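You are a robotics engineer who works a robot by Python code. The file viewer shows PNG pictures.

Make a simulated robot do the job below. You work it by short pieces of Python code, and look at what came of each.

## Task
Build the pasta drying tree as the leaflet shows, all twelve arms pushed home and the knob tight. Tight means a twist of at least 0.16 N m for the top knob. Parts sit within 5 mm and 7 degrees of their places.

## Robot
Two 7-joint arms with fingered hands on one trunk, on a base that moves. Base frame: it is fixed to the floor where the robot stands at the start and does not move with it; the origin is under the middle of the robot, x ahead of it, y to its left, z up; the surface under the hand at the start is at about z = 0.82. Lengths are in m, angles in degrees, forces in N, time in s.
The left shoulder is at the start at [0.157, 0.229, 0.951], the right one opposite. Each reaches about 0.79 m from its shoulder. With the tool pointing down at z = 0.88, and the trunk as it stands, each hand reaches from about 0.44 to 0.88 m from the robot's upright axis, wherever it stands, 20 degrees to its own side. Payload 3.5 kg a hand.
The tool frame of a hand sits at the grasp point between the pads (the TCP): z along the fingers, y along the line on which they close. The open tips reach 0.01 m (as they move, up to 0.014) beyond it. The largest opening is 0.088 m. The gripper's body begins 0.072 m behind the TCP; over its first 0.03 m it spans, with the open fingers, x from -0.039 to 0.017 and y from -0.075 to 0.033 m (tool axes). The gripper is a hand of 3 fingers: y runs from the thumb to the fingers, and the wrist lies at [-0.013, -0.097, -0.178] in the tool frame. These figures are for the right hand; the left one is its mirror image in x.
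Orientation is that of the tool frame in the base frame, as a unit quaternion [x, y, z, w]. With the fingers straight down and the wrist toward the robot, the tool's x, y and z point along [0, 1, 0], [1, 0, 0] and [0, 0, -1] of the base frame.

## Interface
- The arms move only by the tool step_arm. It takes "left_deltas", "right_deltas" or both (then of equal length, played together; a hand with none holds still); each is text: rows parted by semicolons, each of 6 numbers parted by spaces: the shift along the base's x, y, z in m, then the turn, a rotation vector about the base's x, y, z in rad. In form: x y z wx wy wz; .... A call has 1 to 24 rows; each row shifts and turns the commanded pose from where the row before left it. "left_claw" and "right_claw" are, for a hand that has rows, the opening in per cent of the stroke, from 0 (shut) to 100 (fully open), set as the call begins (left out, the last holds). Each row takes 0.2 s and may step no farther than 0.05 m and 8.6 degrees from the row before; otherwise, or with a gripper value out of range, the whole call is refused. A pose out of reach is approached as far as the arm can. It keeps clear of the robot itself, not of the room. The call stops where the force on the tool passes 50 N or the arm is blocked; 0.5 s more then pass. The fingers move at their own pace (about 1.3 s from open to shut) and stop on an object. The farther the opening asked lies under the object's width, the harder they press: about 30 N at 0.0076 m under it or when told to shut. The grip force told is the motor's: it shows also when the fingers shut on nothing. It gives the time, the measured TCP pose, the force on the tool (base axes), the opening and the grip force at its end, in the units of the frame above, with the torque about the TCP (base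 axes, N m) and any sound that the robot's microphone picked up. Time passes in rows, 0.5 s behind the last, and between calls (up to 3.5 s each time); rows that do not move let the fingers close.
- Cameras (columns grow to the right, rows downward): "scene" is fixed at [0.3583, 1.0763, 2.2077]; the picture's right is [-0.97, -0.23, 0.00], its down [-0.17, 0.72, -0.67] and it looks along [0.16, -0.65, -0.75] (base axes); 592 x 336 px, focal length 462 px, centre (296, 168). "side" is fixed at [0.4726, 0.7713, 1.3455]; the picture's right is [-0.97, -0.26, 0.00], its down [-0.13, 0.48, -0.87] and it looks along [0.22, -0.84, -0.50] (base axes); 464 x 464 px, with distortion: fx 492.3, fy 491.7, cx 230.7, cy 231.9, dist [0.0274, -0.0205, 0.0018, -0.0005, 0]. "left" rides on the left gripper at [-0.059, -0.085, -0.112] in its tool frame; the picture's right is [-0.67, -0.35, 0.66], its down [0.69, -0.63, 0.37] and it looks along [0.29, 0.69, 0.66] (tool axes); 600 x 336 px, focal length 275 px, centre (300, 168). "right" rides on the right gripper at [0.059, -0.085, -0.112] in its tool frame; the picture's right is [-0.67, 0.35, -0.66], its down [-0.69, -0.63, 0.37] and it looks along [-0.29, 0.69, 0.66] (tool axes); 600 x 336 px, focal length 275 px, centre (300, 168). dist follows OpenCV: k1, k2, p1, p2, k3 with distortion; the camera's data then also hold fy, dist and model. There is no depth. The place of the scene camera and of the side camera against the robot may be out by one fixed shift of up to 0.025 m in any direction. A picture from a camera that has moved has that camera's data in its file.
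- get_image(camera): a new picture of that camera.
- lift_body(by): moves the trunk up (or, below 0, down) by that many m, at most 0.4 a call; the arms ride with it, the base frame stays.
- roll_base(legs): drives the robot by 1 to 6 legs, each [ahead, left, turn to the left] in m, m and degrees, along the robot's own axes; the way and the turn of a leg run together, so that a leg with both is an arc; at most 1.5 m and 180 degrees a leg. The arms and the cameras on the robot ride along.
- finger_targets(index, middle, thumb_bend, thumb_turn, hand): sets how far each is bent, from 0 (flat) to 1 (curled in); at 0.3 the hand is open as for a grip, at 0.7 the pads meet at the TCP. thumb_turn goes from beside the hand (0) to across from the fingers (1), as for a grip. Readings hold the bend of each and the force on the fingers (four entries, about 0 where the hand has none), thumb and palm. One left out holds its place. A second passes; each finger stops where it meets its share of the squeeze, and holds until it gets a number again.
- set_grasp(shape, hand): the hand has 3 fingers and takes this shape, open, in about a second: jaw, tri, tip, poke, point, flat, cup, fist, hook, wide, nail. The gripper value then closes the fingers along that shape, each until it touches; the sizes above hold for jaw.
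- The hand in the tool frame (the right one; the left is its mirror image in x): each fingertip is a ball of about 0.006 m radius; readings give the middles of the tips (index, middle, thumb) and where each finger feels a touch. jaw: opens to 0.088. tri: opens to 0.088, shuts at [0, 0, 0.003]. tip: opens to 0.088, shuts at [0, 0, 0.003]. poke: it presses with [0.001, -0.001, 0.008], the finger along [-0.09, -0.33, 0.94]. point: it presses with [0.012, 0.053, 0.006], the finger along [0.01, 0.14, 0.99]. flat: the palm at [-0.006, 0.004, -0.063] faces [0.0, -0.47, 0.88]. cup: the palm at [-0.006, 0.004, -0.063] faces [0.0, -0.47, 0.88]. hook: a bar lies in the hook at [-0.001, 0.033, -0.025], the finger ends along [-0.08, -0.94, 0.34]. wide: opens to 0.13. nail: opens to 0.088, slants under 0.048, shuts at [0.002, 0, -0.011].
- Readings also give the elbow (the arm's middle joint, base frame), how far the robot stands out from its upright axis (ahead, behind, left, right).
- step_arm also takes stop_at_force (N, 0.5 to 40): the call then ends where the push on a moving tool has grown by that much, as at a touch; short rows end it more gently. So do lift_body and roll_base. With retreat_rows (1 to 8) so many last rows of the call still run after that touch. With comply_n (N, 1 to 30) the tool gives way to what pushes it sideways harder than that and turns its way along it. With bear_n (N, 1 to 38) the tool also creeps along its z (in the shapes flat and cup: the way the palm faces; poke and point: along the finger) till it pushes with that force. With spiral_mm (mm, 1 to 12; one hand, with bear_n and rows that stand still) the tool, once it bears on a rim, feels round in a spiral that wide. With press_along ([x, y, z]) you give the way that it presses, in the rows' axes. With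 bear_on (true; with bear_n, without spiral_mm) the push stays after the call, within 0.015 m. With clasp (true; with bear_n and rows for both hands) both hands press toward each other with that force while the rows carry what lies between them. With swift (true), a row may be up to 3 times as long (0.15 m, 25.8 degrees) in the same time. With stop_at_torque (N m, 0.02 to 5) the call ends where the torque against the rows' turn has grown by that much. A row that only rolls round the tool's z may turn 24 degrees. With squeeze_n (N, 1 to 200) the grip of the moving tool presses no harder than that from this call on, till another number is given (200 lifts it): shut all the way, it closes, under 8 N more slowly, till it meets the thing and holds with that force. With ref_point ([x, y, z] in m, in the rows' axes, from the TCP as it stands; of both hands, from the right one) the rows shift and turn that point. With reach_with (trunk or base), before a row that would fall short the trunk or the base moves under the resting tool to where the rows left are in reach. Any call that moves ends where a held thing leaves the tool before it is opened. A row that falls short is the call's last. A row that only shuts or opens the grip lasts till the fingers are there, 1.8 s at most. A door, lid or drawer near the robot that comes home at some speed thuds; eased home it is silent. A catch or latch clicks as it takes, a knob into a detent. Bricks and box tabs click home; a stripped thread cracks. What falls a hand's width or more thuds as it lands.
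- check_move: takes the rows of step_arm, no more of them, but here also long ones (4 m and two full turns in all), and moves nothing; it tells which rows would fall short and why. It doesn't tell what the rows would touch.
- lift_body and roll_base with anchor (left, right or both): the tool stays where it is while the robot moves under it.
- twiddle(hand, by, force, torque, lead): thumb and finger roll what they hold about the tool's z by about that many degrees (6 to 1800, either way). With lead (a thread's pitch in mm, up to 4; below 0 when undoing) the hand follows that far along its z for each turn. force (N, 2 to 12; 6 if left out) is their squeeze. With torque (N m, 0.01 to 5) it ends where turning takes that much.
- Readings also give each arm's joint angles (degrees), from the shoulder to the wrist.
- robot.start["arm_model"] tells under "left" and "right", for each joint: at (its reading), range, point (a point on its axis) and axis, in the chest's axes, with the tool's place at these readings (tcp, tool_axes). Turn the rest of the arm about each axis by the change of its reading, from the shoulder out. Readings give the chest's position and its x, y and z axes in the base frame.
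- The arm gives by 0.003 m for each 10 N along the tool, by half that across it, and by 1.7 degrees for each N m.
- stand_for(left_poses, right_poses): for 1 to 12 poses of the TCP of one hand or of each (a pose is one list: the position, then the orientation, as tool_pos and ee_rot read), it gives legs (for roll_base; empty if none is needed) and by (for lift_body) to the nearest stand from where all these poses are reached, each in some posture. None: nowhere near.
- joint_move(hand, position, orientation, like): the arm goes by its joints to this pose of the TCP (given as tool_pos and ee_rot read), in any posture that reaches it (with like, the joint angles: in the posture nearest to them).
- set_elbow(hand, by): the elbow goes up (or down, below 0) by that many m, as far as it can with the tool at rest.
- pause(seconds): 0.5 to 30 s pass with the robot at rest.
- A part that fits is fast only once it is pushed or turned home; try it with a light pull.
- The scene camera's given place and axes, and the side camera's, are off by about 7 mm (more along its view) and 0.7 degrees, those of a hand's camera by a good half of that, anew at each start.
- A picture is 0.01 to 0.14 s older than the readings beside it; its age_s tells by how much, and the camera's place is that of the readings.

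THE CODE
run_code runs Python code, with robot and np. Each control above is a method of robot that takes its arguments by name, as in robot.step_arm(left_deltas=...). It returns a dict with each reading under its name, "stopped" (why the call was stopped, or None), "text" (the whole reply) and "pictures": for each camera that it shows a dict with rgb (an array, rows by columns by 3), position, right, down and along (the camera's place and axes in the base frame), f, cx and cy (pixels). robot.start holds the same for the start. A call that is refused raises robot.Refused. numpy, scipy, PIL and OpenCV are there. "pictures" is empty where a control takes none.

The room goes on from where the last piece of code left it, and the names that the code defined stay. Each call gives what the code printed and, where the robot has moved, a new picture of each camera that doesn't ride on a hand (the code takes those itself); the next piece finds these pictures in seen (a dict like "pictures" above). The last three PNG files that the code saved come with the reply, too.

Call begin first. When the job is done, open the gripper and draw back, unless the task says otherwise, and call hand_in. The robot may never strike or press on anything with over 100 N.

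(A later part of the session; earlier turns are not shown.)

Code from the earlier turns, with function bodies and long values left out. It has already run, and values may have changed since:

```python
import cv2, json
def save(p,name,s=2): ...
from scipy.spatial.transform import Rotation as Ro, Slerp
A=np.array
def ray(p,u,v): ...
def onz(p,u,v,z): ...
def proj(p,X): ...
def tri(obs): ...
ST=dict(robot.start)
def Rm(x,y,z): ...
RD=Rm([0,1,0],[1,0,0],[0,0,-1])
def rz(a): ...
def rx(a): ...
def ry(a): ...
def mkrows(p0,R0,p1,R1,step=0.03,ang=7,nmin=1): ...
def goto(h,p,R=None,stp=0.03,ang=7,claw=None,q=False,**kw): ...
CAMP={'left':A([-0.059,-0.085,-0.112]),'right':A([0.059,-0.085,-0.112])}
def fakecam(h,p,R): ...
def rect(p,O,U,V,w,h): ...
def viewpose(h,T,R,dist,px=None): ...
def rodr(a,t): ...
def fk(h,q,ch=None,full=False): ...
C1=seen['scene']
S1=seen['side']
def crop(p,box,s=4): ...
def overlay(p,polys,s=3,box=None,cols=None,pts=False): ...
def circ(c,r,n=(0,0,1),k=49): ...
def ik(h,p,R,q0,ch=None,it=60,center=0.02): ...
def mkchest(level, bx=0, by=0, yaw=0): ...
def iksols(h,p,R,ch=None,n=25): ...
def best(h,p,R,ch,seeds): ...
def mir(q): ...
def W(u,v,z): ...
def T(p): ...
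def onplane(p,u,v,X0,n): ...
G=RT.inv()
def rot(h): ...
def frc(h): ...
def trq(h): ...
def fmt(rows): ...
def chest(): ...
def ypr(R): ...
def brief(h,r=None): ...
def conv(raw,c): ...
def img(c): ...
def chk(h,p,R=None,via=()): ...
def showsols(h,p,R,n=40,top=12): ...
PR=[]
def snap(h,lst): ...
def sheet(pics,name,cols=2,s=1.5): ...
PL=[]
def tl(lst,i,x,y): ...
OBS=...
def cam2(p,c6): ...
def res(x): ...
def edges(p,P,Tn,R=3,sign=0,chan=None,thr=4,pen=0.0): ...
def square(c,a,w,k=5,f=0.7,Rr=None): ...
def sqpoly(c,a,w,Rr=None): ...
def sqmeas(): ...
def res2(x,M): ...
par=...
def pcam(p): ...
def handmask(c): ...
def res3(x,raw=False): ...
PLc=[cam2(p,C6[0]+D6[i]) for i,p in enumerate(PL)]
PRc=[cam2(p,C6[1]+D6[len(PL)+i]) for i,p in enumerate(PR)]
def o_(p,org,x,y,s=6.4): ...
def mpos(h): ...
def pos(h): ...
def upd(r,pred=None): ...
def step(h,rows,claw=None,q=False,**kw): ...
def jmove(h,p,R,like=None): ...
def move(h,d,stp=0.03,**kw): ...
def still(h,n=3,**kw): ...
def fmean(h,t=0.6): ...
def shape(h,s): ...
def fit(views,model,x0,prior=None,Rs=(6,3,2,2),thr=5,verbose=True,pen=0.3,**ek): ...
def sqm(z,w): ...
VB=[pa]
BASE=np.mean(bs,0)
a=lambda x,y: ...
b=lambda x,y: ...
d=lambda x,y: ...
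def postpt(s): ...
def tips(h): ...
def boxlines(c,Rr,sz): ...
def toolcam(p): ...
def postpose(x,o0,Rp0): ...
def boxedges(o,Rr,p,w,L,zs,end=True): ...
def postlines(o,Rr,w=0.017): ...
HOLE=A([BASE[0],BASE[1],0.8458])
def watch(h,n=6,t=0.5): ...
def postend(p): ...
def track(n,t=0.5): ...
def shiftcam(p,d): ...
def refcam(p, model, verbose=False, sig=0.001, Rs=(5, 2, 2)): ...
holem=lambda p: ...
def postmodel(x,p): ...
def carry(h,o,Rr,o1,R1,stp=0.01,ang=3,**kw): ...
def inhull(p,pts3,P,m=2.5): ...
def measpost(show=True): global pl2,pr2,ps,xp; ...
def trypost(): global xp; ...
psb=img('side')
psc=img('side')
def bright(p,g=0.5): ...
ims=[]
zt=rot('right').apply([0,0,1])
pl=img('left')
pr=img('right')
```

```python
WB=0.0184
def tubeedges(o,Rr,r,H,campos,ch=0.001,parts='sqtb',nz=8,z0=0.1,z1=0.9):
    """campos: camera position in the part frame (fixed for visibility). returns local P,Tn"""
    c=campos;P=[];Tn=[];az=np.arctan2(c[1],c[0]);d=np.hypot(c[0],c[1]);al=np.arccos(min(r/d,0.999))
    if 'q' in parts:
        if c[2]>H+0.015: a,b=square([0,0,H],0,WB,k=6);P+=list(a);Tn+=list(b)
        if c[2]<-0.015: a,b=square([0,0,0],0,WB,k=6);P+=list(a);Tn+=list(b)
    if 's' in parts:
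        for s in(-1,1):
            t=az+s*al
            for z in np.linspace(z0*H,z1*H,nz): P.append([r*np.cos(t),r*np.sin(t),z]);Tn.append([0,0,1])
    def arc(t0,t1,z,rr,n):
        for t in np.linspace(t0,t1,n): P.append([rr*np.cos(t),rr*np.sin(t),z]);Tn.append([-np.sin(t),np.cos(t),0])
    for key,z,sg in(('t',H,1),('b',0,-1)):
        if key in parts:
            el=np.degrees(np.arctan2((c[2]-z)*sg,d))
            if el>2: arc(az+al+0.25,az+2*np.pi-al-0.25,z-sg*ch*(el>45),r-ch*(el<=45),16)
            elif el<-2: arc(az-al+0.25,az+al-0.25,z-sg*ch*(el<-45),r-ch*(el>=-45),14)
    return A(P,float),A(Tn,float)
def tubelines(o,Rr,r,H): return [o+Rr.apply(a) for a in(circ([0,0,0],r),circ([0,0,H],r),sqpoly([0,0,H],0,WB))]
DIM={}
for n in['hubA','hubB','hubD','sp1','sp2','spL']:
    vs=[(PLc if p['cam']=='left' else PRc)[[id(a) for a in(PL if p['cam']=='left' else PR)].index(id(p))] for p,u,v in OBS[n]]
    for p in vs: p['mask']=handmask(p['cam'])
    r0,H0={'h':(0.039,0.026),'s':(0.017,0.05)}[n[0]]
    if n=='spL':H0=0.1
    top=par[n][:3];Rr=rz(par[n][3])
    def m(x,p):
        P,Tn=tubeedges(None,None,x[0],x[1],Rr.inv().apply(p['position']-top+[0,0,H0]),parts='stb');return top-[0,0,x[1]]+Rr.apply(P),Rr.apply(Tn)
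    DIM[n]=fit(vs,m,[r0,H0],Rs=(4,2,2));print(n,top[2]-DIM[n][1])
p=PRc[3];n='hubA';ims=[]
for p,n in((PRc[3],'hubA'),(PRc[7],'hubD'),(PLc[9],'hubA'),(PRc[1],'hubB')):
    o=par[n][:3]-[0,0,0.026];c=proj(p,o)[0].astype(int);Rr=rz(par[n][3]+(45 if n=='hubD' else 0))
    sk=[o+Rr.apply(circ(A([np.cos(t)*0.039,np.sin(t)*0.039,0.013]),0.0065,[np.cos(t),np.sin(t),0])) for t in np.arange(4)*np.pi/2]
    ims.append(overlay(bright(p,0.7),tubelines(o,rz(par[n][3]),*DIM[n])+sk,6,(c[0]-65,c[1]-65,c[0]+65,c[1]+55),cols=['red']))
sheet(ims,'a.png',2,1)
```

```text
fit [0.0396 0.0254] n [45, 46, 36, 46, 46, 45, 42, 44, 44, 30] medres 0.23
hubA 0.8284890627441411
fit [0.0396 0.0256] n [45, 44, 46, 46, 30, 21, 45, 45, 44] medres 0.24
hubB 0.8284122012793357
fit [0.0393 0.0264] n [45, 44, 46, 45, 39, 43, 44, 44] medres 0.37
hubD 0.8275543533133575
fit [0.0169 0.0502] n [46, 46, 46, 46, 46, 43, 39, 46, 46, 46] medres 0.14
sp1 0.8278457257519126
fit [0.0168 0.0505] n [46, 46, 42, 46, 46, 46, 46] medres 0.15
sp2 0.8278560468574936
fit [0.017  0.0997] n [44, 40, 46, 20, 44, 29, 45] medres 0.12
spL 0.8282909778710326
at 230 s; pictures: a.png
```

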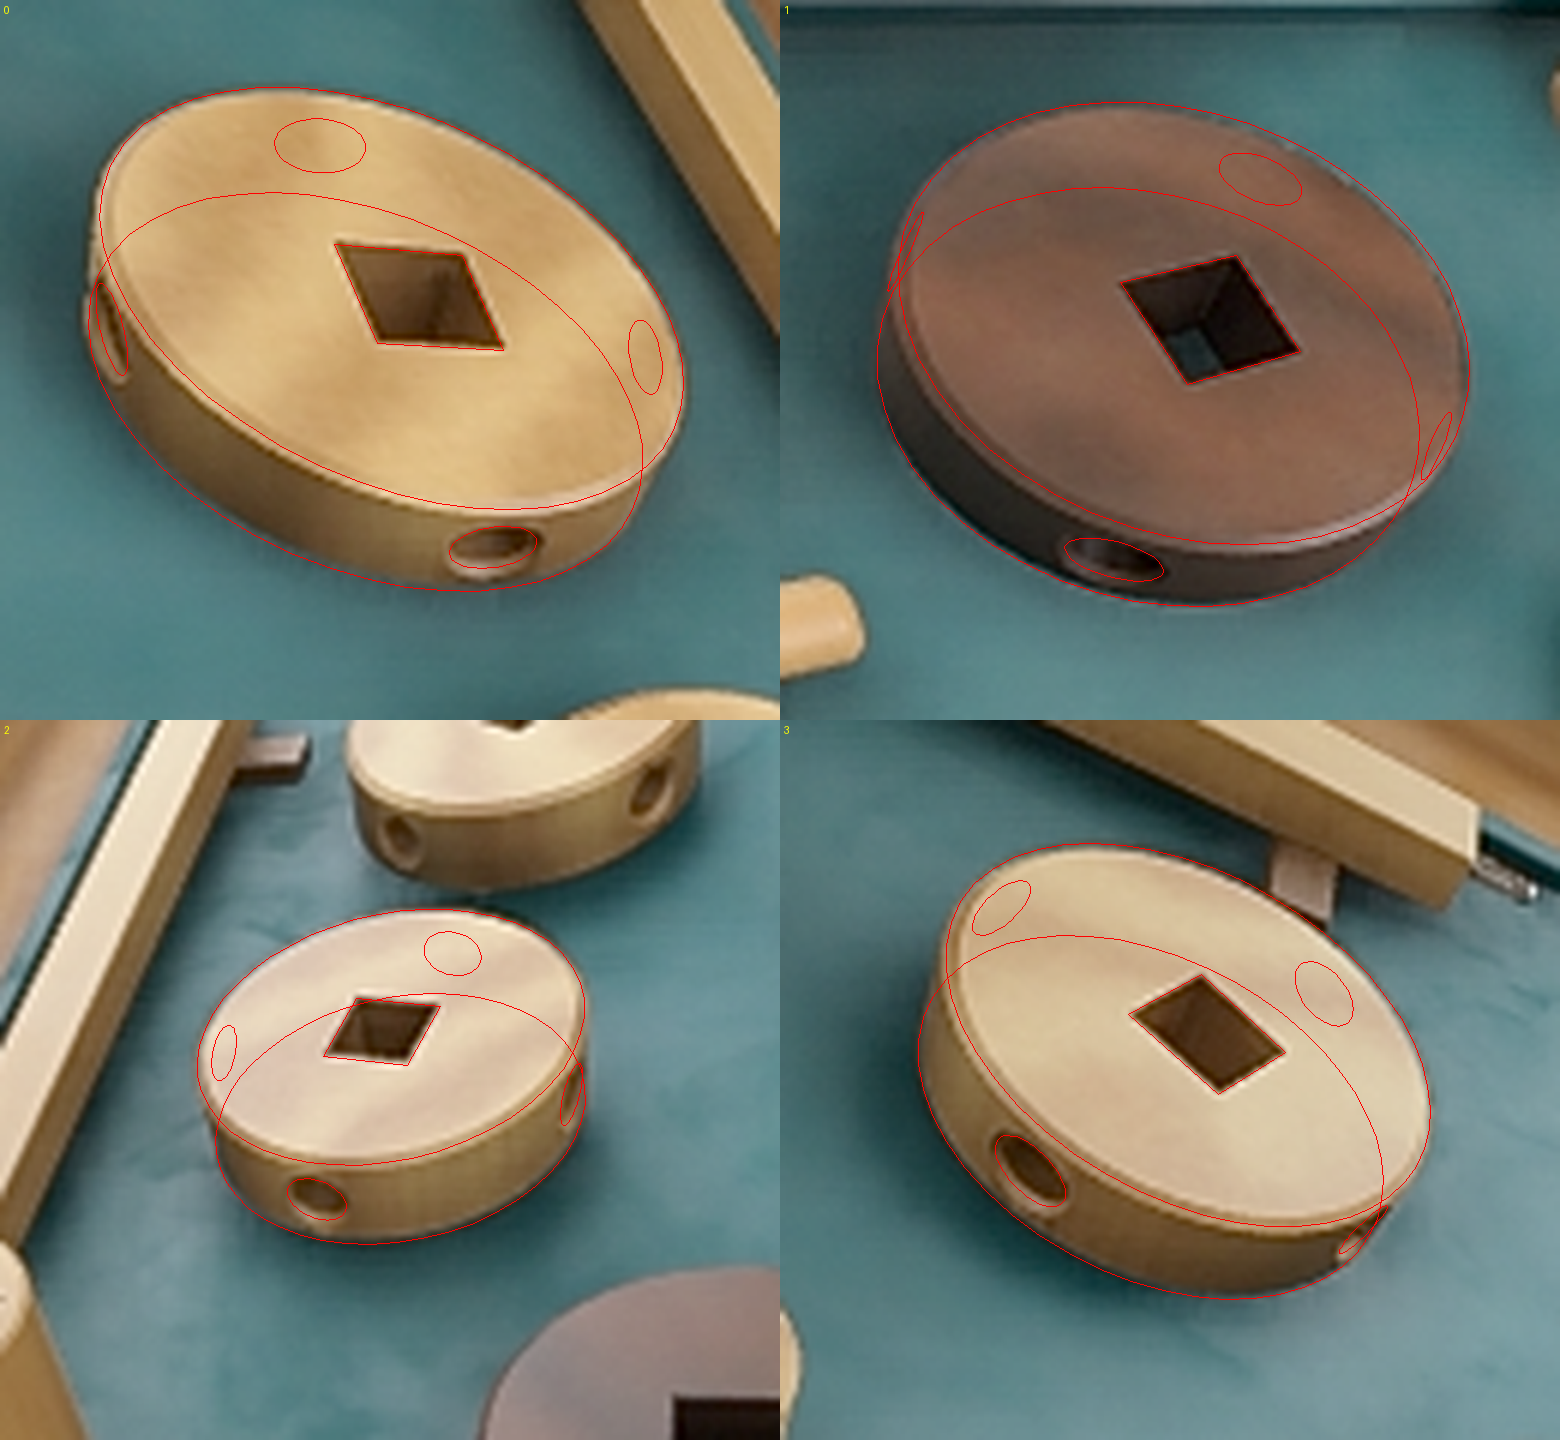

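```python
def handpts(h,kind='jaw'):
    y1,z1={'jaw':(0.062,0.009),'fist':(0.035,-0.01)}[kind]
    P=[[x,y,z] for x in(-0.024,0.023) for y,z in[(-0.05,z1),(y1,z1),(0,z1),(y1,-0.05),(-0.057,-0.06),(0.033,-0.09)]]
    P+=[[-0.013+a,-0.097+b,-0.178+c] for a,b,c in[(.05,0,0),(-.05,0,0),(0,.05,0),(0,-.05,0),(0,0,-.05)]]+[[0.075,-0.09,-0.12],[0.045,-0.07,-0.10]]
    P=A(P);return P*[-1,1,1] if h=='left' else P
def lookposes(h,Tg,az,el,dist,px,rolls=range(0,360,20)):
    d=A([np.cos(np.radians(el))*np.cos(np.radians(az)),np.cos(np.radians(el))*np.sin(np.radians(az)),np.sin(np.radians(el))])
    dt=ray(fakecam(h,[0,0,0],Ro.identity()),*px);R1=Ro.align_vectors([d],[dt])[0]
    for ro in rolls:
        R=Ro.from_rotvec(d*np.radians(ro))*R1;yield ro,A(Tg)-d*dist-R.apply(CAMP[h]),R
TOP=A([BASE[0],BASE[1],1.123])
qL=ST['left_joint angles'];cands=[]
for az,el in[(-55,0),(-70,0)]:
  for ro,p_,R_ in lookposes('left',TOP+[0,0,0.025],az,el,0.2,(440,150)):
    P=p_+R_.apply(handpts('left','fist'));cl=np.hypot(*(P[:,:2]-TOP[:2]).T).min()
    m,q=best('left',p_,R_,None,[qL,[60,70,-30,100,110,-80,30]])
    if m>10: print(az,ro,p_,ypr(R_),'clear %.3f'%cl,'zmin %.2f umax %.2f'%(P[:,2].min(),P[:,0].max()),round(m),q.round(),fk('left',q,None,True)[2][3].round(2));cands.append((az,ro,p_,R_,q))
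```

```text
-55 0 [0.6687 0.3025 1.104 ] [ -0.  -31.3 -64.3] clear 0.084 zmin 1.06 umax 0.71 25 [ 12.  75.  34. 115. 139. -44.  29.] [0.32 0.54 0.96]
-55 20 [0.6781 0.3091 1.1266] [-10.6 -46.7 -47.7] clear 0.087 zmin 1.08 umax 0.71 27 [ 21.  74.  33. 112. 137. -49.  14.] [0.34 0.53 0.95]
-55 40 [0.6807 0.3109 1.1518] [-32.6 -58.  -20.2] clear 0.078 zmin 1.11 umax 0.71 27 [ 28.  72.  33. 110. 137. -54.  -0.] [0.37 0.52 0.95]
-55 60 [0.676  0.3076 1.1765] [-66.6 -60.   19. ] clear 0.066 zmin 1.13 umax 0.69 27 [ 34.  71.  33. 110. 137. -57. -15.] [0.38 0.52 0.95]
-55 80 [0.6647 0.2997 1.1978] [-93.5 -51.2  51.3] clear 0.055 zmin 1.14 umax 0.68 26 [ 38.  71.  34. 111. 138. -60. -30.] [0.4  0.52 0.96]
-55 100 [0.6481 0.2881 1.2131] [-107.3  -36.8   70.8] clear 0.053 zmin 1.13 umax 0.66 26 [ 41.  71.  36. 114. 138. -63. -44.] [0.4  0.51 0.96]
-55 120 [0.6282 0.2741 1.2205] [-113.5  -20.2   83.7] clear 0.059 zmin 1.13 umax 0.64 24 [ 41.  71.  38. 118. 140. -65. -59.] [0.4  0.51 0.96]
-55 140 [0.6075 0.2596 1.2192] [-115.6   -3.    94. ] clear 0.073 zmin 1.13 umax 0.62 21 [ 40.  70.  40. 123. 141. -66. -75.] [0.4  0.52 0.96]
-55 160 [0.5883 0.2462 1.2093] [-114.6   14.4  104. ] clear 0.079 zmin 1.13 umax 0.61 15 [ 36.  70.  44. 129. 142. -67. -93.] [0.39 0.52 0.95]
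-55 180 [0.5731 0.2356 1.192 ] [-110.    31.3  115.7] clear 0.084 zmin 1.12 umax 0.59 10 [  29.   70.   47.  134.  143.  -66. -113.] [0.36 0.52 0.94]
-55 300 [0.6136 0.2639 1.0755] [  3.5  20.2 -96.3] clear 0.059 zmin 1.03 umax 0.65 15 [-18.  81.  48. 129. 147. -34.  76.] [0.25 0.54 1.  ]
-55 320 [0.6344 0.2785 1.0768] [  5.6   3.  -86. ] clear 0.073 zmin 1.03 umax 0.67 20 [ -6.  78.  41. 124. 142. -38.  62.] [0.27 0.54 0.98]
-55 340 [0.6535 0.2918 1.0867] [  4.6 -14.4 -76. ] clear 0.079 zmin 1.05 umax 0.69 24 [  3.  77.  37. 120. 140. -41.  45.] [0.29 0.54 0.97]
-70 0 [0.7026 0.3011 1.1325] [-29.5 -49.9 -42.5] clear 0.085 zmin 1.09 umax 0.74 15 [ 44.  65.  21.  96. 149. -74.   9.] [0.43 0.5  0.94]
-70 20 [0.7036 0.3014 1.1578] [-55.  -59.5 -11.6] clear 0.075 zmin 1.12 umax 0.73 14 [ 49.  64.  22.  95. 150. -77.  -7.] [0.44 0.49 0.94]
-70 40 [0.6963 0.2988 1.182 ] [-89.2 -58.7  27.9] clear 0.063 zmin 1.14 umax 0.71 13 [ 53.  63.  24.  95. 151. -79. -22.] [0.45 0.48 0.95]
-70 60 [0.6818 0.2935 1.202 ] [-112.7  -48.1   56.8] clear 0.054 zmin 1.14 umax 0.71 12 [ 55.  63.  26.  97. 152. -82. -36.] [0.46 0.48 0.95]
-70 80 [0.6616 0.2861 1.2156] [-124.2  -33.    74.3] clear 0.055 zmin 1.13 umax 0.69 11 [ 56.  62.  29. 101. 153. -84. -51.] [0.46 0.48 0.95]
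-70 300 [0.6564 0.2842 1.0784] [ -9.4  -1.1 -83.7] clear 0.074 zmin 1.03 umax 0.70 11 [ 21.  71.  24. 109. 153. -65.  57.] [0.35 0.52 0.94]
-70 320 [0.6775 0.2919 1.0902] [-11.1 -18.5 -73.5] clear 0.080 zmin 1.05 umax 0.73 13 [ 29.  69.  22. 103. 151. -67.  40.] [0.37 0.52 0.93]
-70 340 [0.6936 0.2978 1.109 ] [-16.8 -35.1 -61. ] clear 0.085 zmin 1.07 umax 0.74 14 [ 37.  67.  21.  99. 150. -70.  24.] [0.4  0.51 0.93]
at 230 s; pictures: none, as the robot has not moved
```

```python
_,_,pLV,RLV,qLV=cands[0]
print(chk('left',pLV,RLV,[((0.67,0.41,1.08),RLV)]))
goto('left',(0.67,0.41,1.08),RLV);shape('left','fist');goto('left',pLV,RLV)
R45=lambda yaw,t=45:rz(yaw)*rx(t)*RD
print(chk('right',(0.657,0.217,1.20),R45(12),[((0.68,0.0,1.15),R45(12))]))
goto('right',(0.68,0.0,1.15),R45(12));goto('right',(0.657,0.217,1.20),R45(12))
pl=img('left');pr=img('right')
Rb=rz(BASE[2]);PB=HOLE-[0,0,0.0208]
sheet([overlay(q,postlines(PB,Rb,0.0173),2,cols=['red']) for q in(pl,pr)],'a.png',1,1)
```

```text
every row is in reach
left t=233 pos [0.6697 0.4102 1.0801] ypr [ -0.1 -31.4 -64. ] F [ 0.3 -0.   0.7] T [-0.01 -0.01  0.03] open 0.0825 grip 0.1 q [16, 66, 41, 97, 149, -72, 25]
left t=236 pos [0.6685 0.302  1.1034] ypr [  0.2 -31.4 -64.6] F [-0.6  0.3  0.8] T [-0.02  0.01  0.02] open 0.0803 grip 0.2 q [16, 69, 34, 116, 132, -50, 36]
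every row is in reach
right t=240 pos [ 0.6804 -0.0002  1.1491] ypr [12.1 -0.1 45.2] F [ 0.2  0.1 -0.9] T [-0.04  0.    0.02] open 0.0487 grip 0.1 q [93, 35, -12, 108, 112, -119, 120]
right t=242 pos [0.6574 0.2171 1.1998] ypr [12.   0.1 44.6] F [-0.2  0.1 -0.6] T [-0.02 -0.   -0.01] open 0.0487 grip 0.2 q [118, 12, -30, 78, 92, -104, 120]
at 242 s; pictures: scene, side, a.png
```

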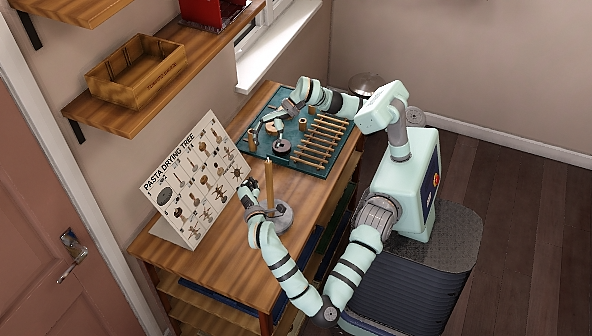

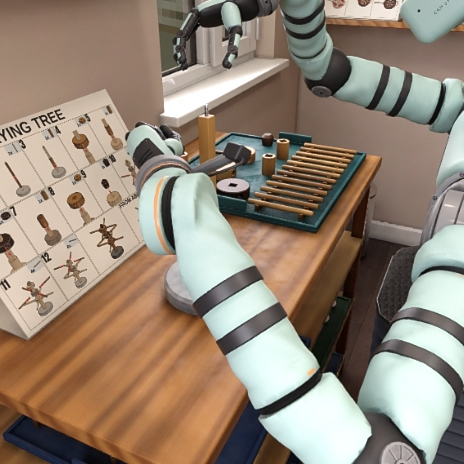

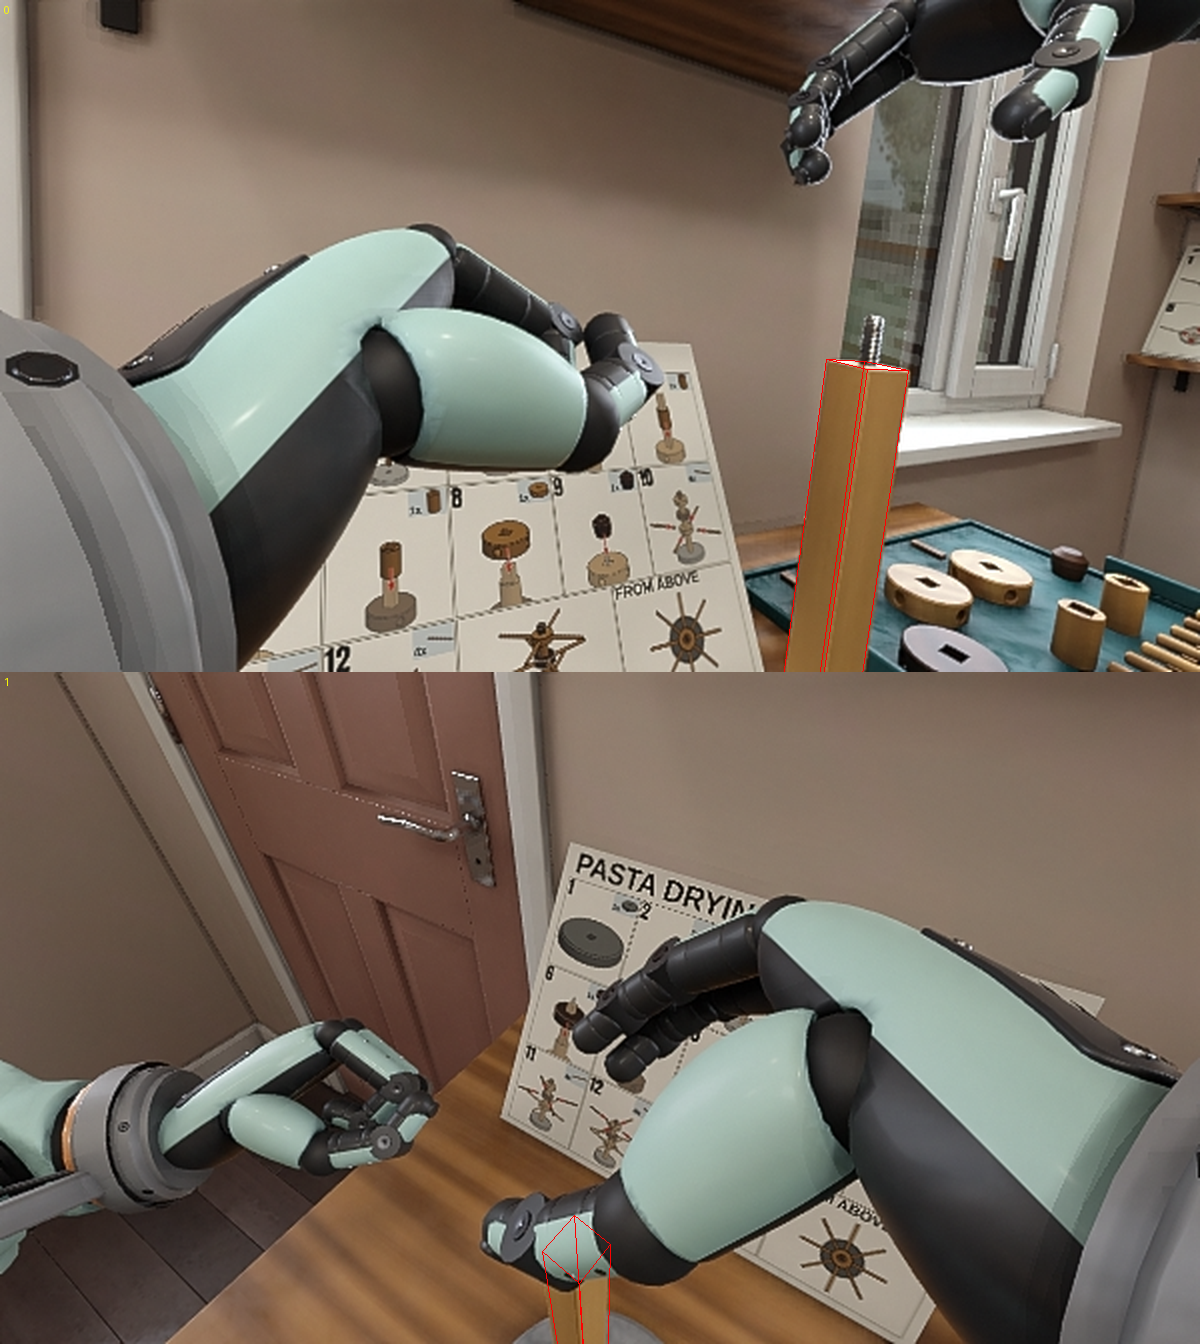

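```python
def fingermask(p,h,grow=0.0):
    """mask out the hand h (fingers as capsules) in picture p"""
    m=np.ones(p['rgb'].shape[:2],np.uint8);P0,R0_=p['tool'][h];sg=A([-1,1,1]) if h=='left' else A([1,1,1])
    ti=A(p['tips'][h]);ch=[]
    for k in(0,1):
        kn=A([0.006 if k==0 else -0.014,0.036,-0.05])*sg;ch.append([(ti[k],0.0085),((ti[k]+kn)/2+[0,0.008,0.003],0.012),(kn,0.015)])
    tb=A([0.0,-0.03,-0.07])*sg;ch.append([(ti[2],0.0095),((ti[2]+tb)/2+[0,-0.008,0.003],0.014),(tb,0.02)])
    ch.append([(A([-0.004,0.03,-0.058])*sg,0.022),(A([-0.005,-0.03,-0.1])*sg,0.032),(A([-0.013,-0.097,-0.178])*sg,0.045)])
    for c in ch:
        for (a,ra),(b,rb) in zip(c[:-1],c[1:]):
            for t in np.linspace(0,1,10):
                X=P0+R0_.apply(a+(b-a)*t);z=(X-p['position'])@p['along']
                if z>0.03:
                    q=proj(p,X)[0];cv2.circle(m,(int(q[0]),int(q[1])),int(p['f']*(ra+(rb-ra)*t+grow)/z)+1,0,-1)
    return m
def img(c):
    p=conv(robot.get_image(camera=c)['pictures'][c],c)
    p['tool']={h:(pos(h),rot(h)) for h in('left','right')};p['tips']={h:ST[h+'_fingertips'] for h in('left','right')}
    if c in('left','right'):
        # blend the camera's own reading with the tracked tool position
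        p['position']=0.4*p['position']+0.6*(pos(c)+rot(c).apply(CAMP[c]))
    p['mask']=fingermask(p,'left')&fingermask(p,'right')
    return p
WP=0.0173
def postR(x): return Ro.from_rotvec([x[3],x[4],0])*rz(x[5])
def posttop_edges(c,zs,top=True):
    P=[];Tn=[];w=WP
    for a in(-1,1):
        for b in(-1,1):
            if int(c[0]*a>0.012)+int(c[1]*b>0.012)>=1:
                for z in zs: P.append([a*w/2,b*w/2,-z]);Tn.append([0,0,1])
    if top:
      for k in(0,1):
        for a in(-1,1):
            if c[k]*a>0.012 or c[2]>0.05:
                for s in np.linspace(-.3,.3,4):
                    q=np.zeros(3);q[k]=a*w/2;q[1-k]=s*w;t=np.zeros(3);t[1-k]=1;P.append(q);Tn.append(t)
    return A(P,float),A(Tn,float)
def toplines(x,L=0.277): return boxlines(x[:3]-postR(x).apply([0,0,L/2]),postR(x),(WP,WP,L))
def fitpost(views,x0,zmax=0.2,verbose=True):
    idx={id(p):i for i,p in enumerate(views)};x0=A(x0,float)
    loc=[posttop_edges(postR(x0).inv().apply(p['position']-x0[:3]),np.linspace(0.004,zmax,int(zmax/0.008)+2)) for p in views]
    def m(x,p):
        i=idx[id(p)];P,Tn=loc[i];Rr=postR(x);return x[:3]+Rr.apply(P)-x[6+3*i:9+3*i],Rr.apply(Tn)
    pri=[.005]*3+[.03,.03,2]+sum([[1e-5 if p['cam']=='left' else .0007]*3 for p in views],[])
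    x=fit(views,m,np.r_[x0,np.zeros(3*len(views))],prior=pri,Rs=(6,3,2),verbose=False)
    if verbose: print('post top',x[:3],'tilt',np.degrees(x[3:5]).round(2),'yaw %.2f'%x[5],'cam shifts',(x[6:]*1000).round(1))
    return x[:6],[shiftcam(p,x[6+3*i:9+3*i]) for i,p in enumerate(views)]
vs=[img('left')]
for d in[(-0.0,-0.04,0),(0.02,-0.02,-0.02),(0.0,-0.02,-0.02)]:
    move('right',d,q=True);vs.append(img('right'))
XP,v2=fitpost(vs,[*TOP,0,0,BASE[2]]);LREF=vs[0]
def masked(p):
    q=dict(p);q['rgb']=(p['rgb']*(0.6+0.4*p['mask'][...,None])).astype(np.uint8);return q
sheet([overlay(masked(q),toplines(XP),2,cols=['red']) for q in v2],'a.png',2,0.8)
```

```text
post top [0.6563 0.218  1.1259] tilt [ 0.15 -0.1 ] yaw -5.42 cam shifts [ 0.  -0.  -0.  -0.6  0.7  1.2 -0.1  1.   1.4  0.  -0.1  1.3]
at 244 s; pictures: scene, side, a.png
```

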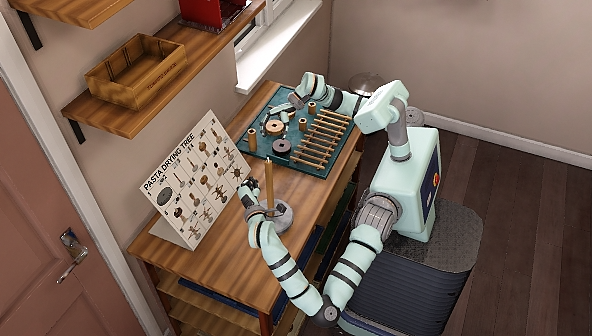

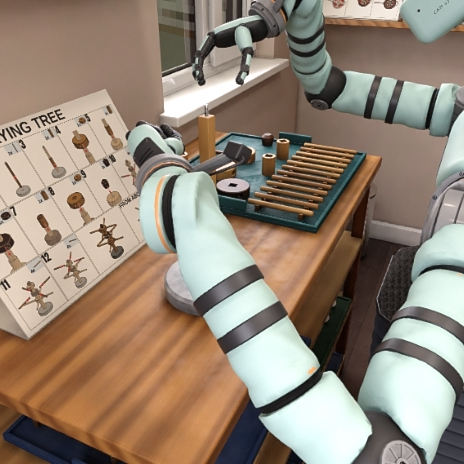

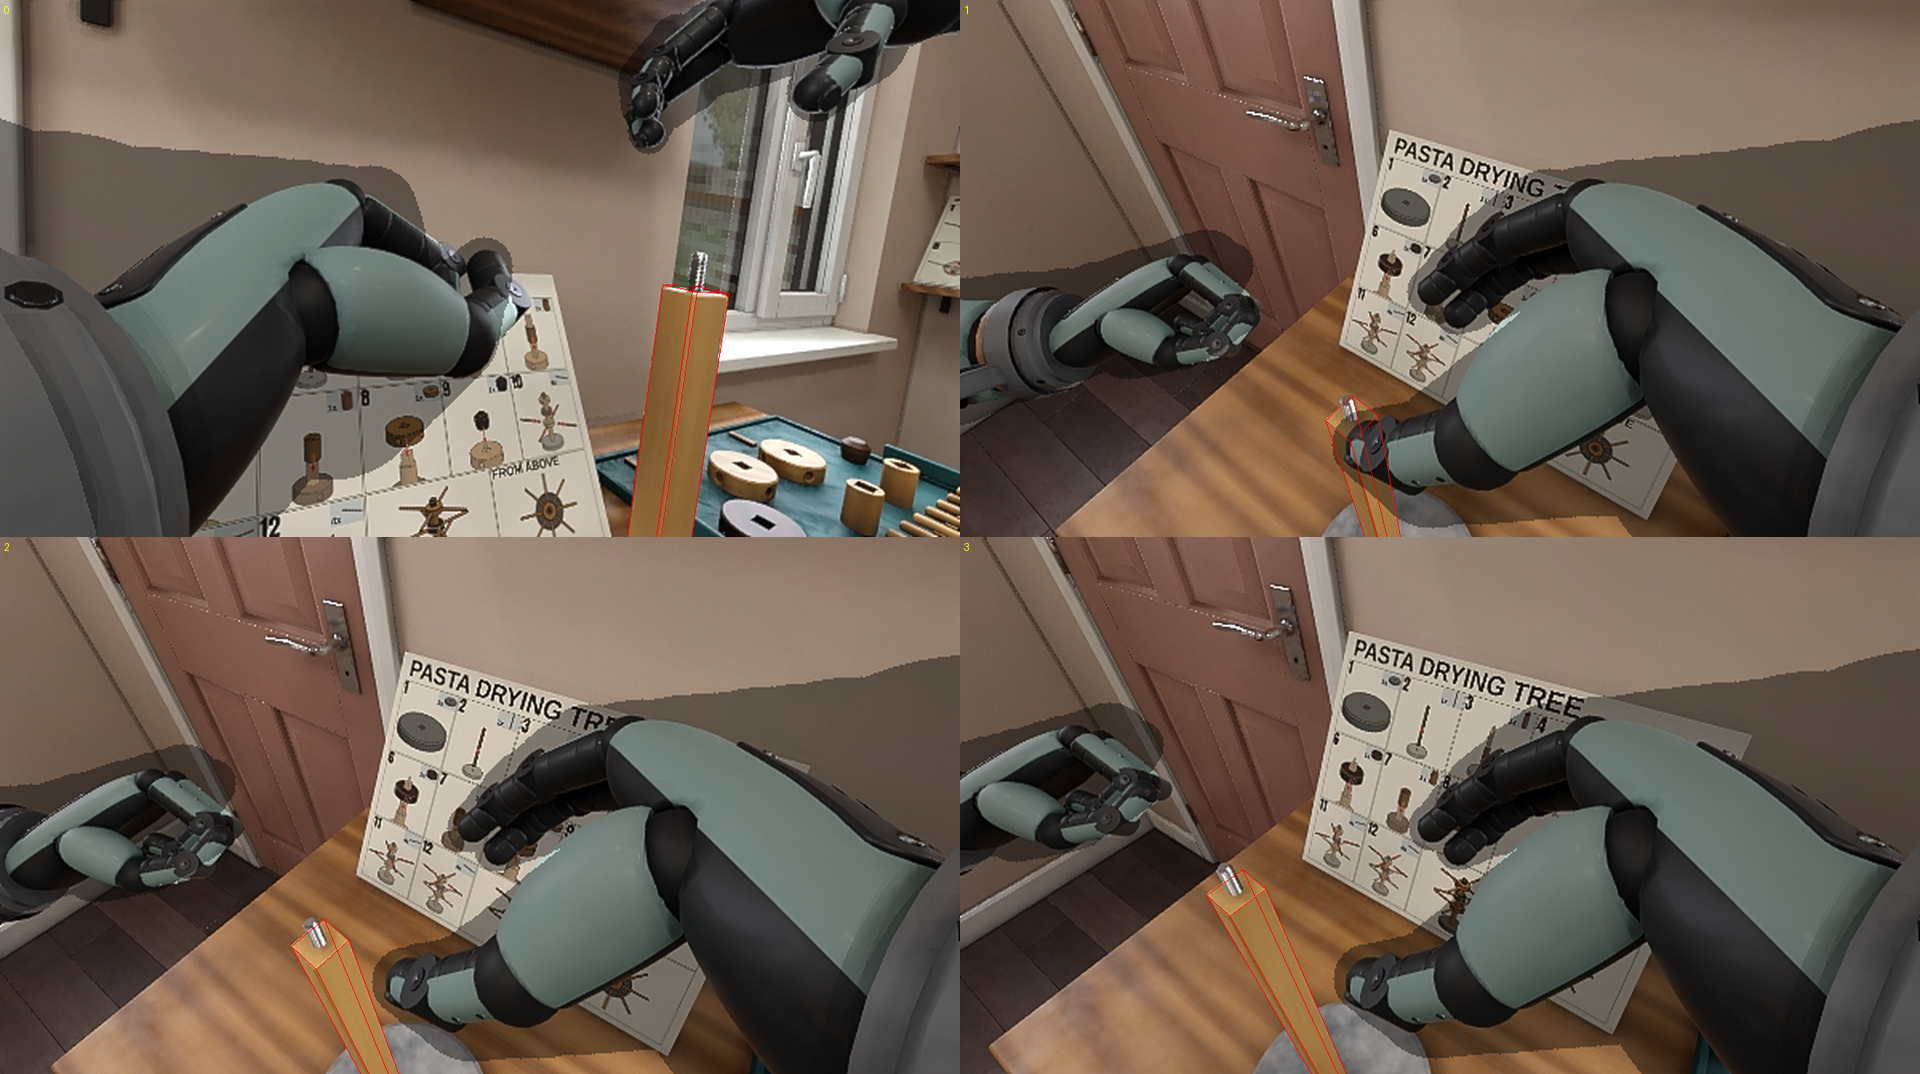

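```python
SZ={'spL':(0.017,0.1),'sp1':(0.017,0.05),'sp2':(0.017,0.05),'hubA':(0.04,0.026),'hubB':(0.04,0.026),'hubD':(0.04,0.026)}
GC=A([-0.001,0,0.003])
def partR(x): return Ro.from_rotvec([x[3],x[4],0])*rz(x[5])
def fitpart(views,n,x0,pri=(.004,.004,.004,.05,.05,5),shift=None,Rs=(7,4,2,2),parts='sqtb',verbose=True):
    r,H=SZ[n];x0=A(x0,float);idx={id(p):i for i,p in enumerate(views)}
    loc=[tubeedges(None,None,r,H,partR(x0).inv().apply(p['position']-x0[:3]),ch=0.0012,parts=parts,nz=max(5,int(H/0.006)),z0=0.15 if H<0.03 else 0.06,z1=0.85 if H<0.03 else 0.94) for p in views]
    def m(x,p):
        i=idx[id(p)];P,Tn=loc[i];Rr=partR(x);return x[:3]+Rr.apply(P)-x[6+3*i:9+3*i],Rr.apply(Tn)
    pr_=list(pri)+sum([[(shift or {}).get(p['cam'],1e-5)]*3 for p in views],[])
    x=fit(views,m,np.r_[x0,np.zeros(3*len(views))],prior=pr_,Rs=Rs,verbose=False)
    if verbose: print(n,'foot',x[:3],'tilt',np.degrees(x[3:5]).round(2),'yaw %.2f'%x[5],'cam shifts',(x[6:]*1000).round(1))
    return x[:6],[shiftcam(p,x[6+3*i:9+3*i]) for i,p in enumerate(views)]
def partlines(n,x): return tubelines(x[:3],partR(x),*SZ[n])
def tray_x(n): return np.r_[par[n][:2],0.828,0,0,par[n][3]]
n='spL';Rg=R45(-10);pg=tray_x(n)[:3]+[0,0,0.055]-Rg.apply(GC);zt=Rg.apply([0,0,1])
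print(chk('right',pg,Rg,[((0.72,0.0,1.12),R45(5)),(pg-zt*0.11,Rg)]))
goto('right',(0.72,0.0,1.12),R45(5),q=True);goto('right',pg-zt*0.11,Rg,claw=65,q=True);goto('right',pg-zt*0.05,Rg)
p=img('right');x,_=fitpart([p],n,tray_x(n),pri=(.003,.003,1e-4,1e-4,1e-4,3));print(x-tray_x(n))
overlay(p,partlines(n,x),2,cols=['red']).save('a.png')
```

```text
every row is in reach
right t=249 pos [ 0.8745 -0.1257  0.9423] ypr [-10.   -0.2  44.8] F [-0.4 -0.5 -0.2] T [-0.03  0.03  0.01] open 0.0577 grip 0.1 q [66, 36, -11, 89, 75, -85, 83] STOPPED: stopped in row 3 (right hand): the arm was blocked (forearm on something outside); the commanded pose is now the measured one | the right forearm leant on something, up to 35 N / stops so far: 1
spL foot [ 0.8869 -0.0686  0.8281] tilt [-0. -0.] yaw -28.54 cam shifts [-0. -0. -0.]
[ 0.0019  0.0033  0.0001 -0.     -0.      0.1882]
at 249 s; pictures: scene, side, a.png
```

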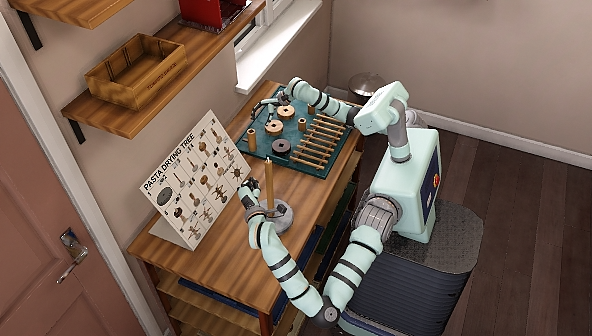

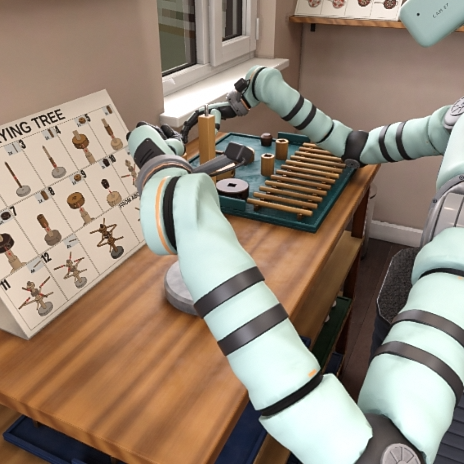

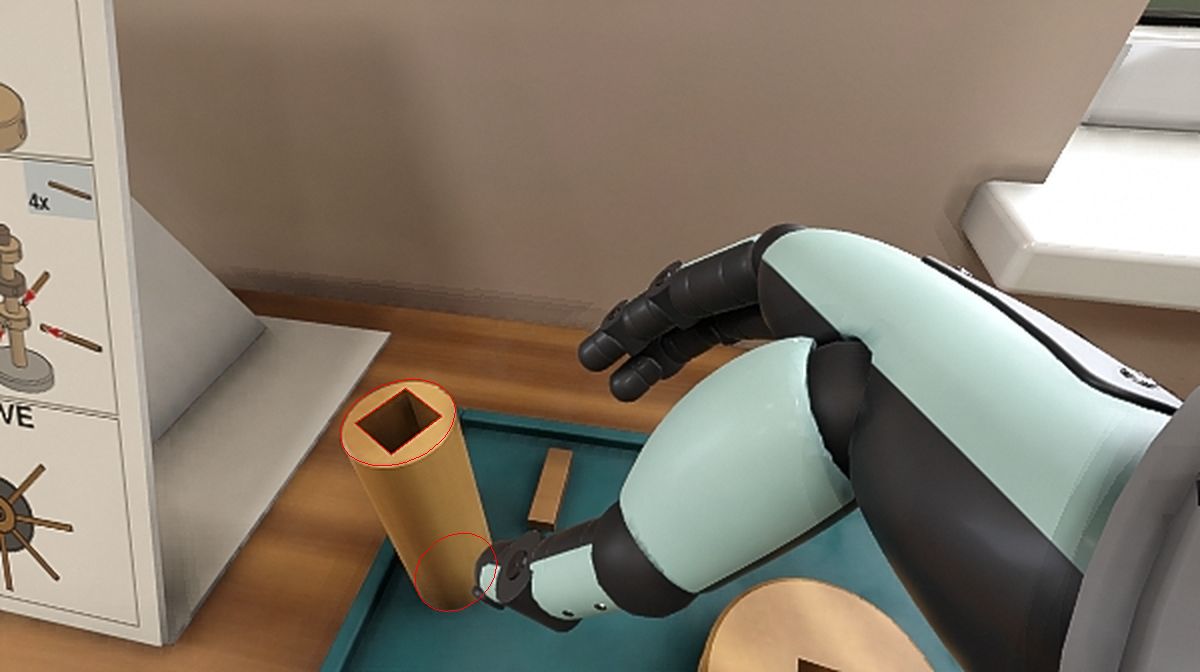

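```python
def elbow(h): return G.apply(ST[h+'_elbow'])
print(elbow('right'),elbow('left'))
r=upd(robot.set_elbow(hand='right',by=0.2));brief('right',r);print(elbow('right'))
Cn=img('scene');Sn=img('side')
sheet([crop(C1,(230,70,380,190),6),crop(Cn,(230,70,380,190),6),crop(S1,(240,120,390,240),6),crop(Sn,(240,120,390,240),6)],'a.png',2,1)
```

```text
[ 0.5435 -0.354   0.9015] [0.3298 0.5221 0.9312]
right t=251 pos [ 0.8746 -0.126   0.9423] ypr [-10.   -0.1  44.8] F [-0.  -0.3  0. ] T [-0.02  0.02  0.02] open 0.0577 grip 0.0 q [105, 67, -86, 91, 88, -32, 92] | the right forearm leant on something, up to 17 N / stops so far: 1
[ 0.5328 -0.4227  1.099 ]
at 251 s; pictures: scene, side, a.png
```

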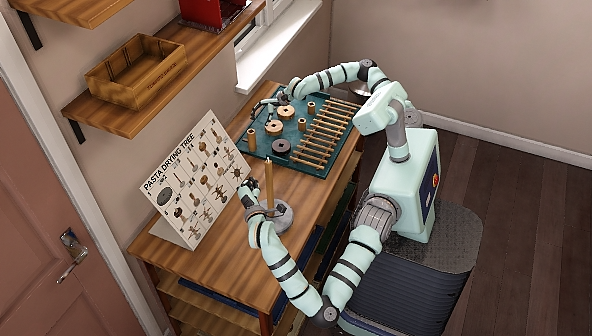

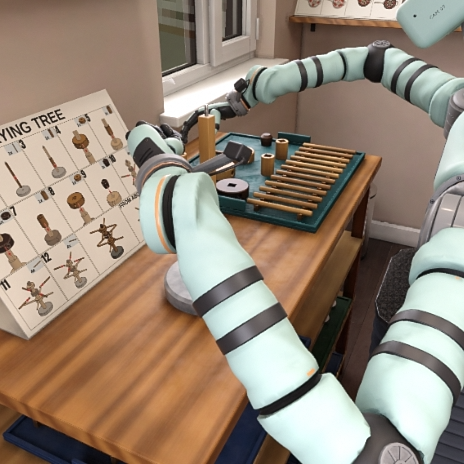

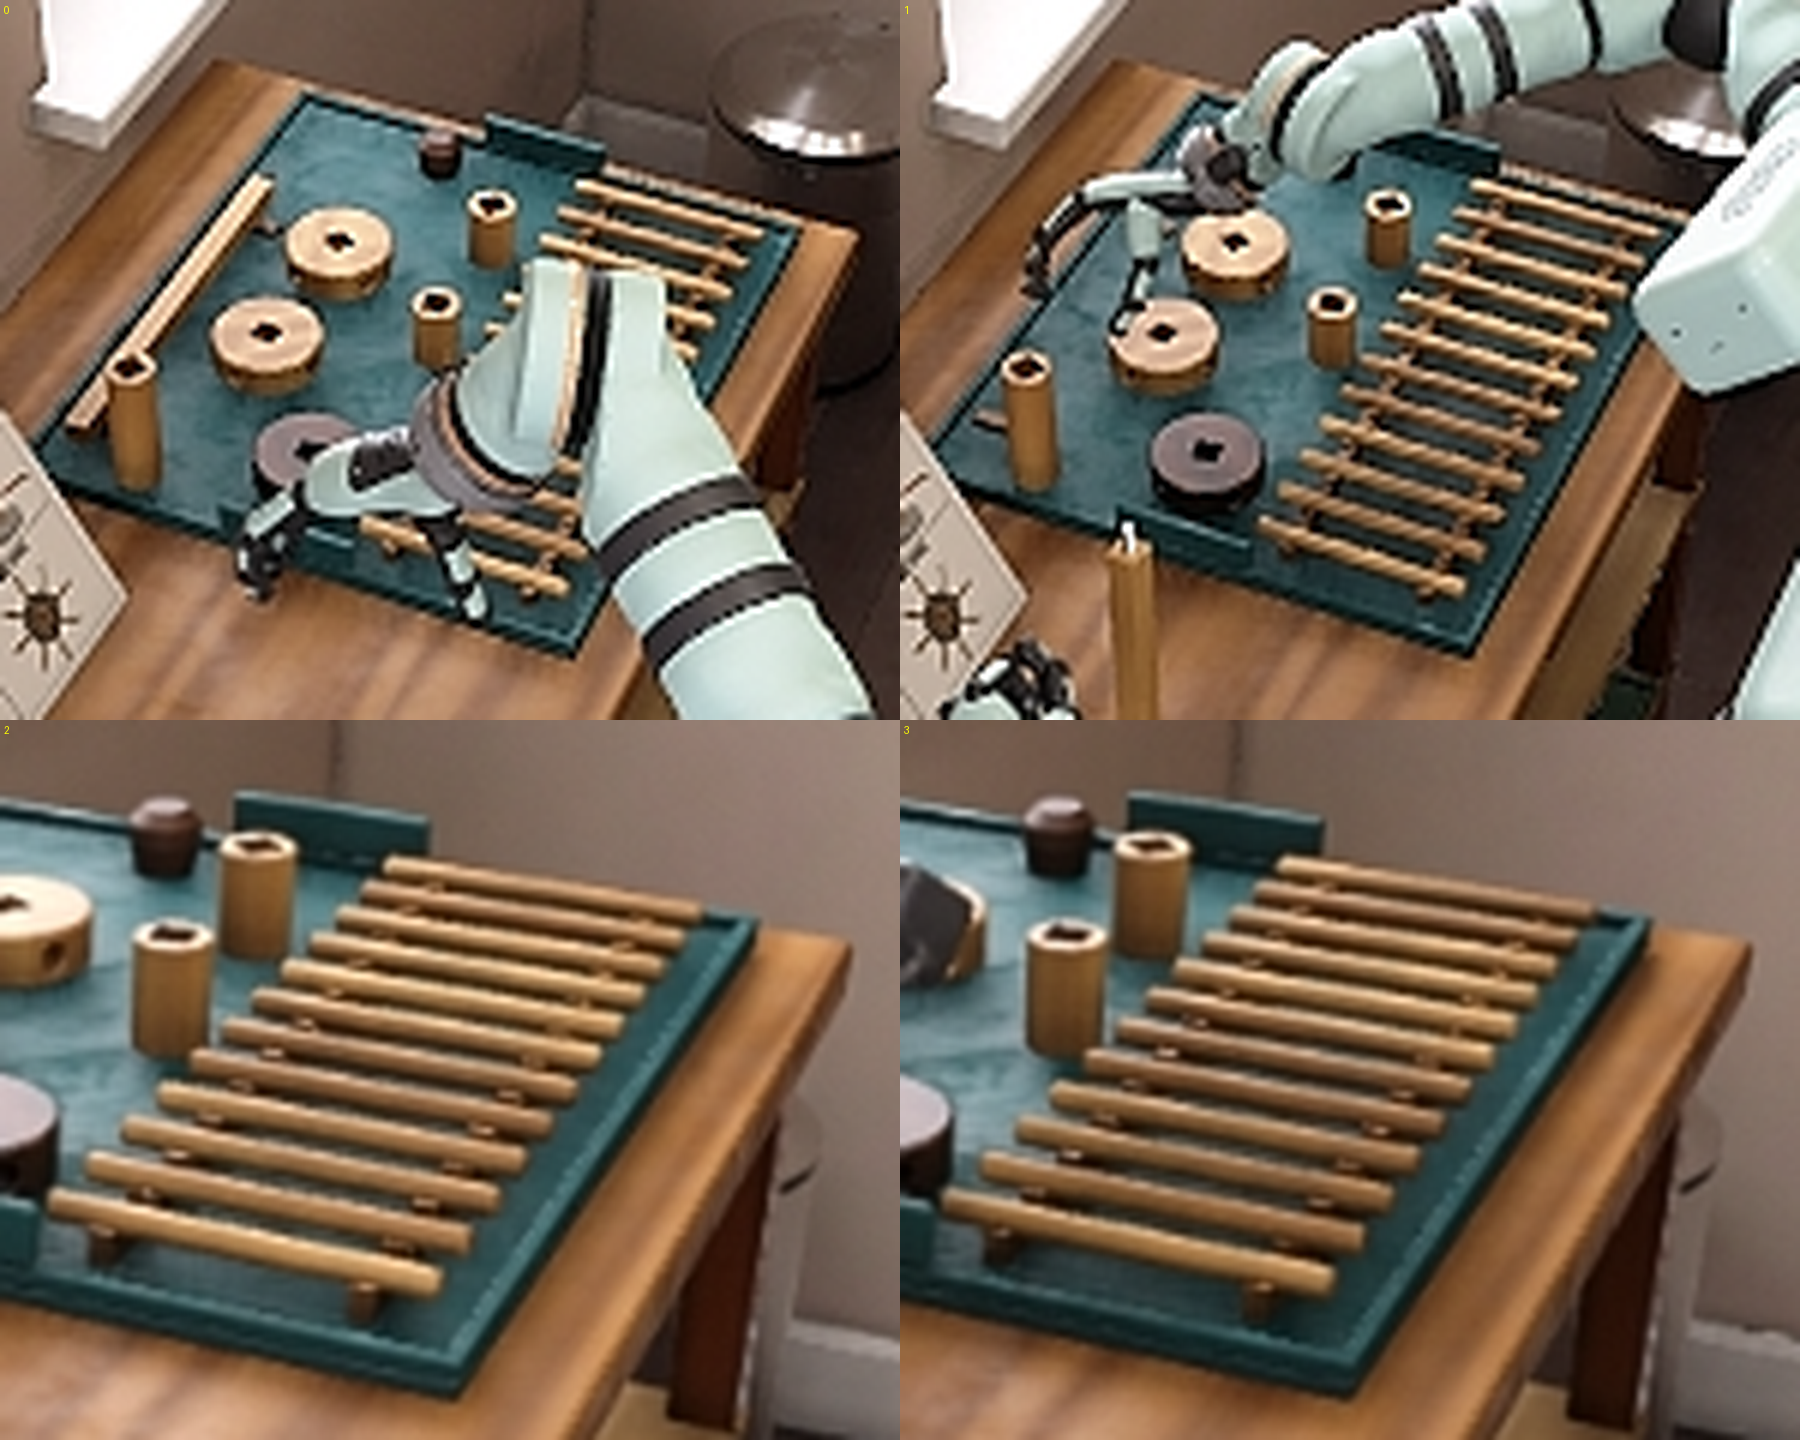

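```python
print(robot.check_move(right_deltas=fmt([[0,0,-0.02,0,0,0]])).keys())
def armclear(h):
    P=fk(h,ST[h+'_joint angles'],None,True)[2];el=elbow(h)
    pts=np.r_[np.linspace(P[1],el,8),np.linspace(el,P[5],10)[:7]]
    du=np.maximum(0.49-pts[:,0],0);dz=np.maximum(pts[:,2]-0.86,0)
    return np.hypot(du,dz).min()-0.06
def guard(h,need=0.075):
    c=armclear(h)
    if c<need:
        e0=elbow(h);r=upd(robot.set_elbow(hand=h,by=float(need-c+0.05)));print('  elbow raised',h,e0.round(3),'->',elbow(h).round(3),'clear %.3f'%armclear(h),r['stopped'] or '')
class Stop(Exception): pass
def goto(h,p,R=None,stp=0.03,ang=7,claw=None,q=False,gd=True,**kw):
    if R is None: R=rot(h)
    rows=mkrows(pos(h),rot(h),p,R,stp,ang);i=0
    while i<len(rows):
        if gd: guard(h)
        cost=np.linalg.norm(rows[0][:3])+0.2*np.linalg.norm(rows[0][3:])+1e-9
        k=int(max(1,min(24,max(armclear(h)-0.02,0.05)/cost)))
        r=step(h,rows[i:i+k],claw=claw,q=True,**kw);i+=k
        if r['stopped']:
            if 'as much as was asked' in r['stopped']: return r
            raise Stop(r['stopped'])
        if 'short' in r['text'] or 'leant' in r['text']: brief(h,r);raise Stop('short/leant')
    if not q: brief(h,r);print('   elbow',elbow(h).round(3),'clear %.3f'%armclear(h))
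    return r
print(armclear('right'),armclear('left'))
goto('right',pg-zt*0.07,Rg)
p1=img('right');goto('right',pg-zt*0.05,Rg);p2=img('right')
x,v2=fitpart([p1,p2],n,tray_x(n)+[0.002,0.002,0,0,0,0],pri=(.003,.003,1e-4,1e-4,1e-4,3),shift={'right':0.0006});print(x-tray_x(n))
overlay(v2[1],partlines(n,x),2,cols=['red']).save('a.png');XS=x
```

```text
dict_keys(['stopped', 'text', 'every row is in reach', 'right fingertips at the last pose, as now bent (base frame)', 'pictures'])
0.15427294599071478 0.09746040876096515
right t=252 pos [ 0.8772 -0.1225  0.9347] ypr [-10.   -0.1  44.8] F [-0.3  0.9 -0.5] T [0.   0.   0.01] open 0.0577 grip 0.1 q [104, 66, -86, 90, 87, -31, 93] | stops so far: 1
   elbow [ 0.537 -0.419  1.092] clear 0.147
right t=253 pos [ 0.8786 -0.1077  0.9211] ypr [-10.1   0.2  45.3] F [-0.1  0.3  0.7] T [ 0.02  0.   -0.01] open 0.0577 grip 0.1 q [103, 64, -85, 90, 82, -31, 97] | stops so far: 1
   elbow [ 0.546 -0.41   1.083] clear 0.135
spL foot [ 0.886  -0.0705  0.828 ] tilt [-0. -0.] yaw -28.67 cam shifts [-0.1 -0.7 -0.4  0.2  0.8 -0.6]
[ 0.001   0.0014  0.     -0.     -0.      0.066 ]
at 253 s; pictures: scene, side, a.png
```

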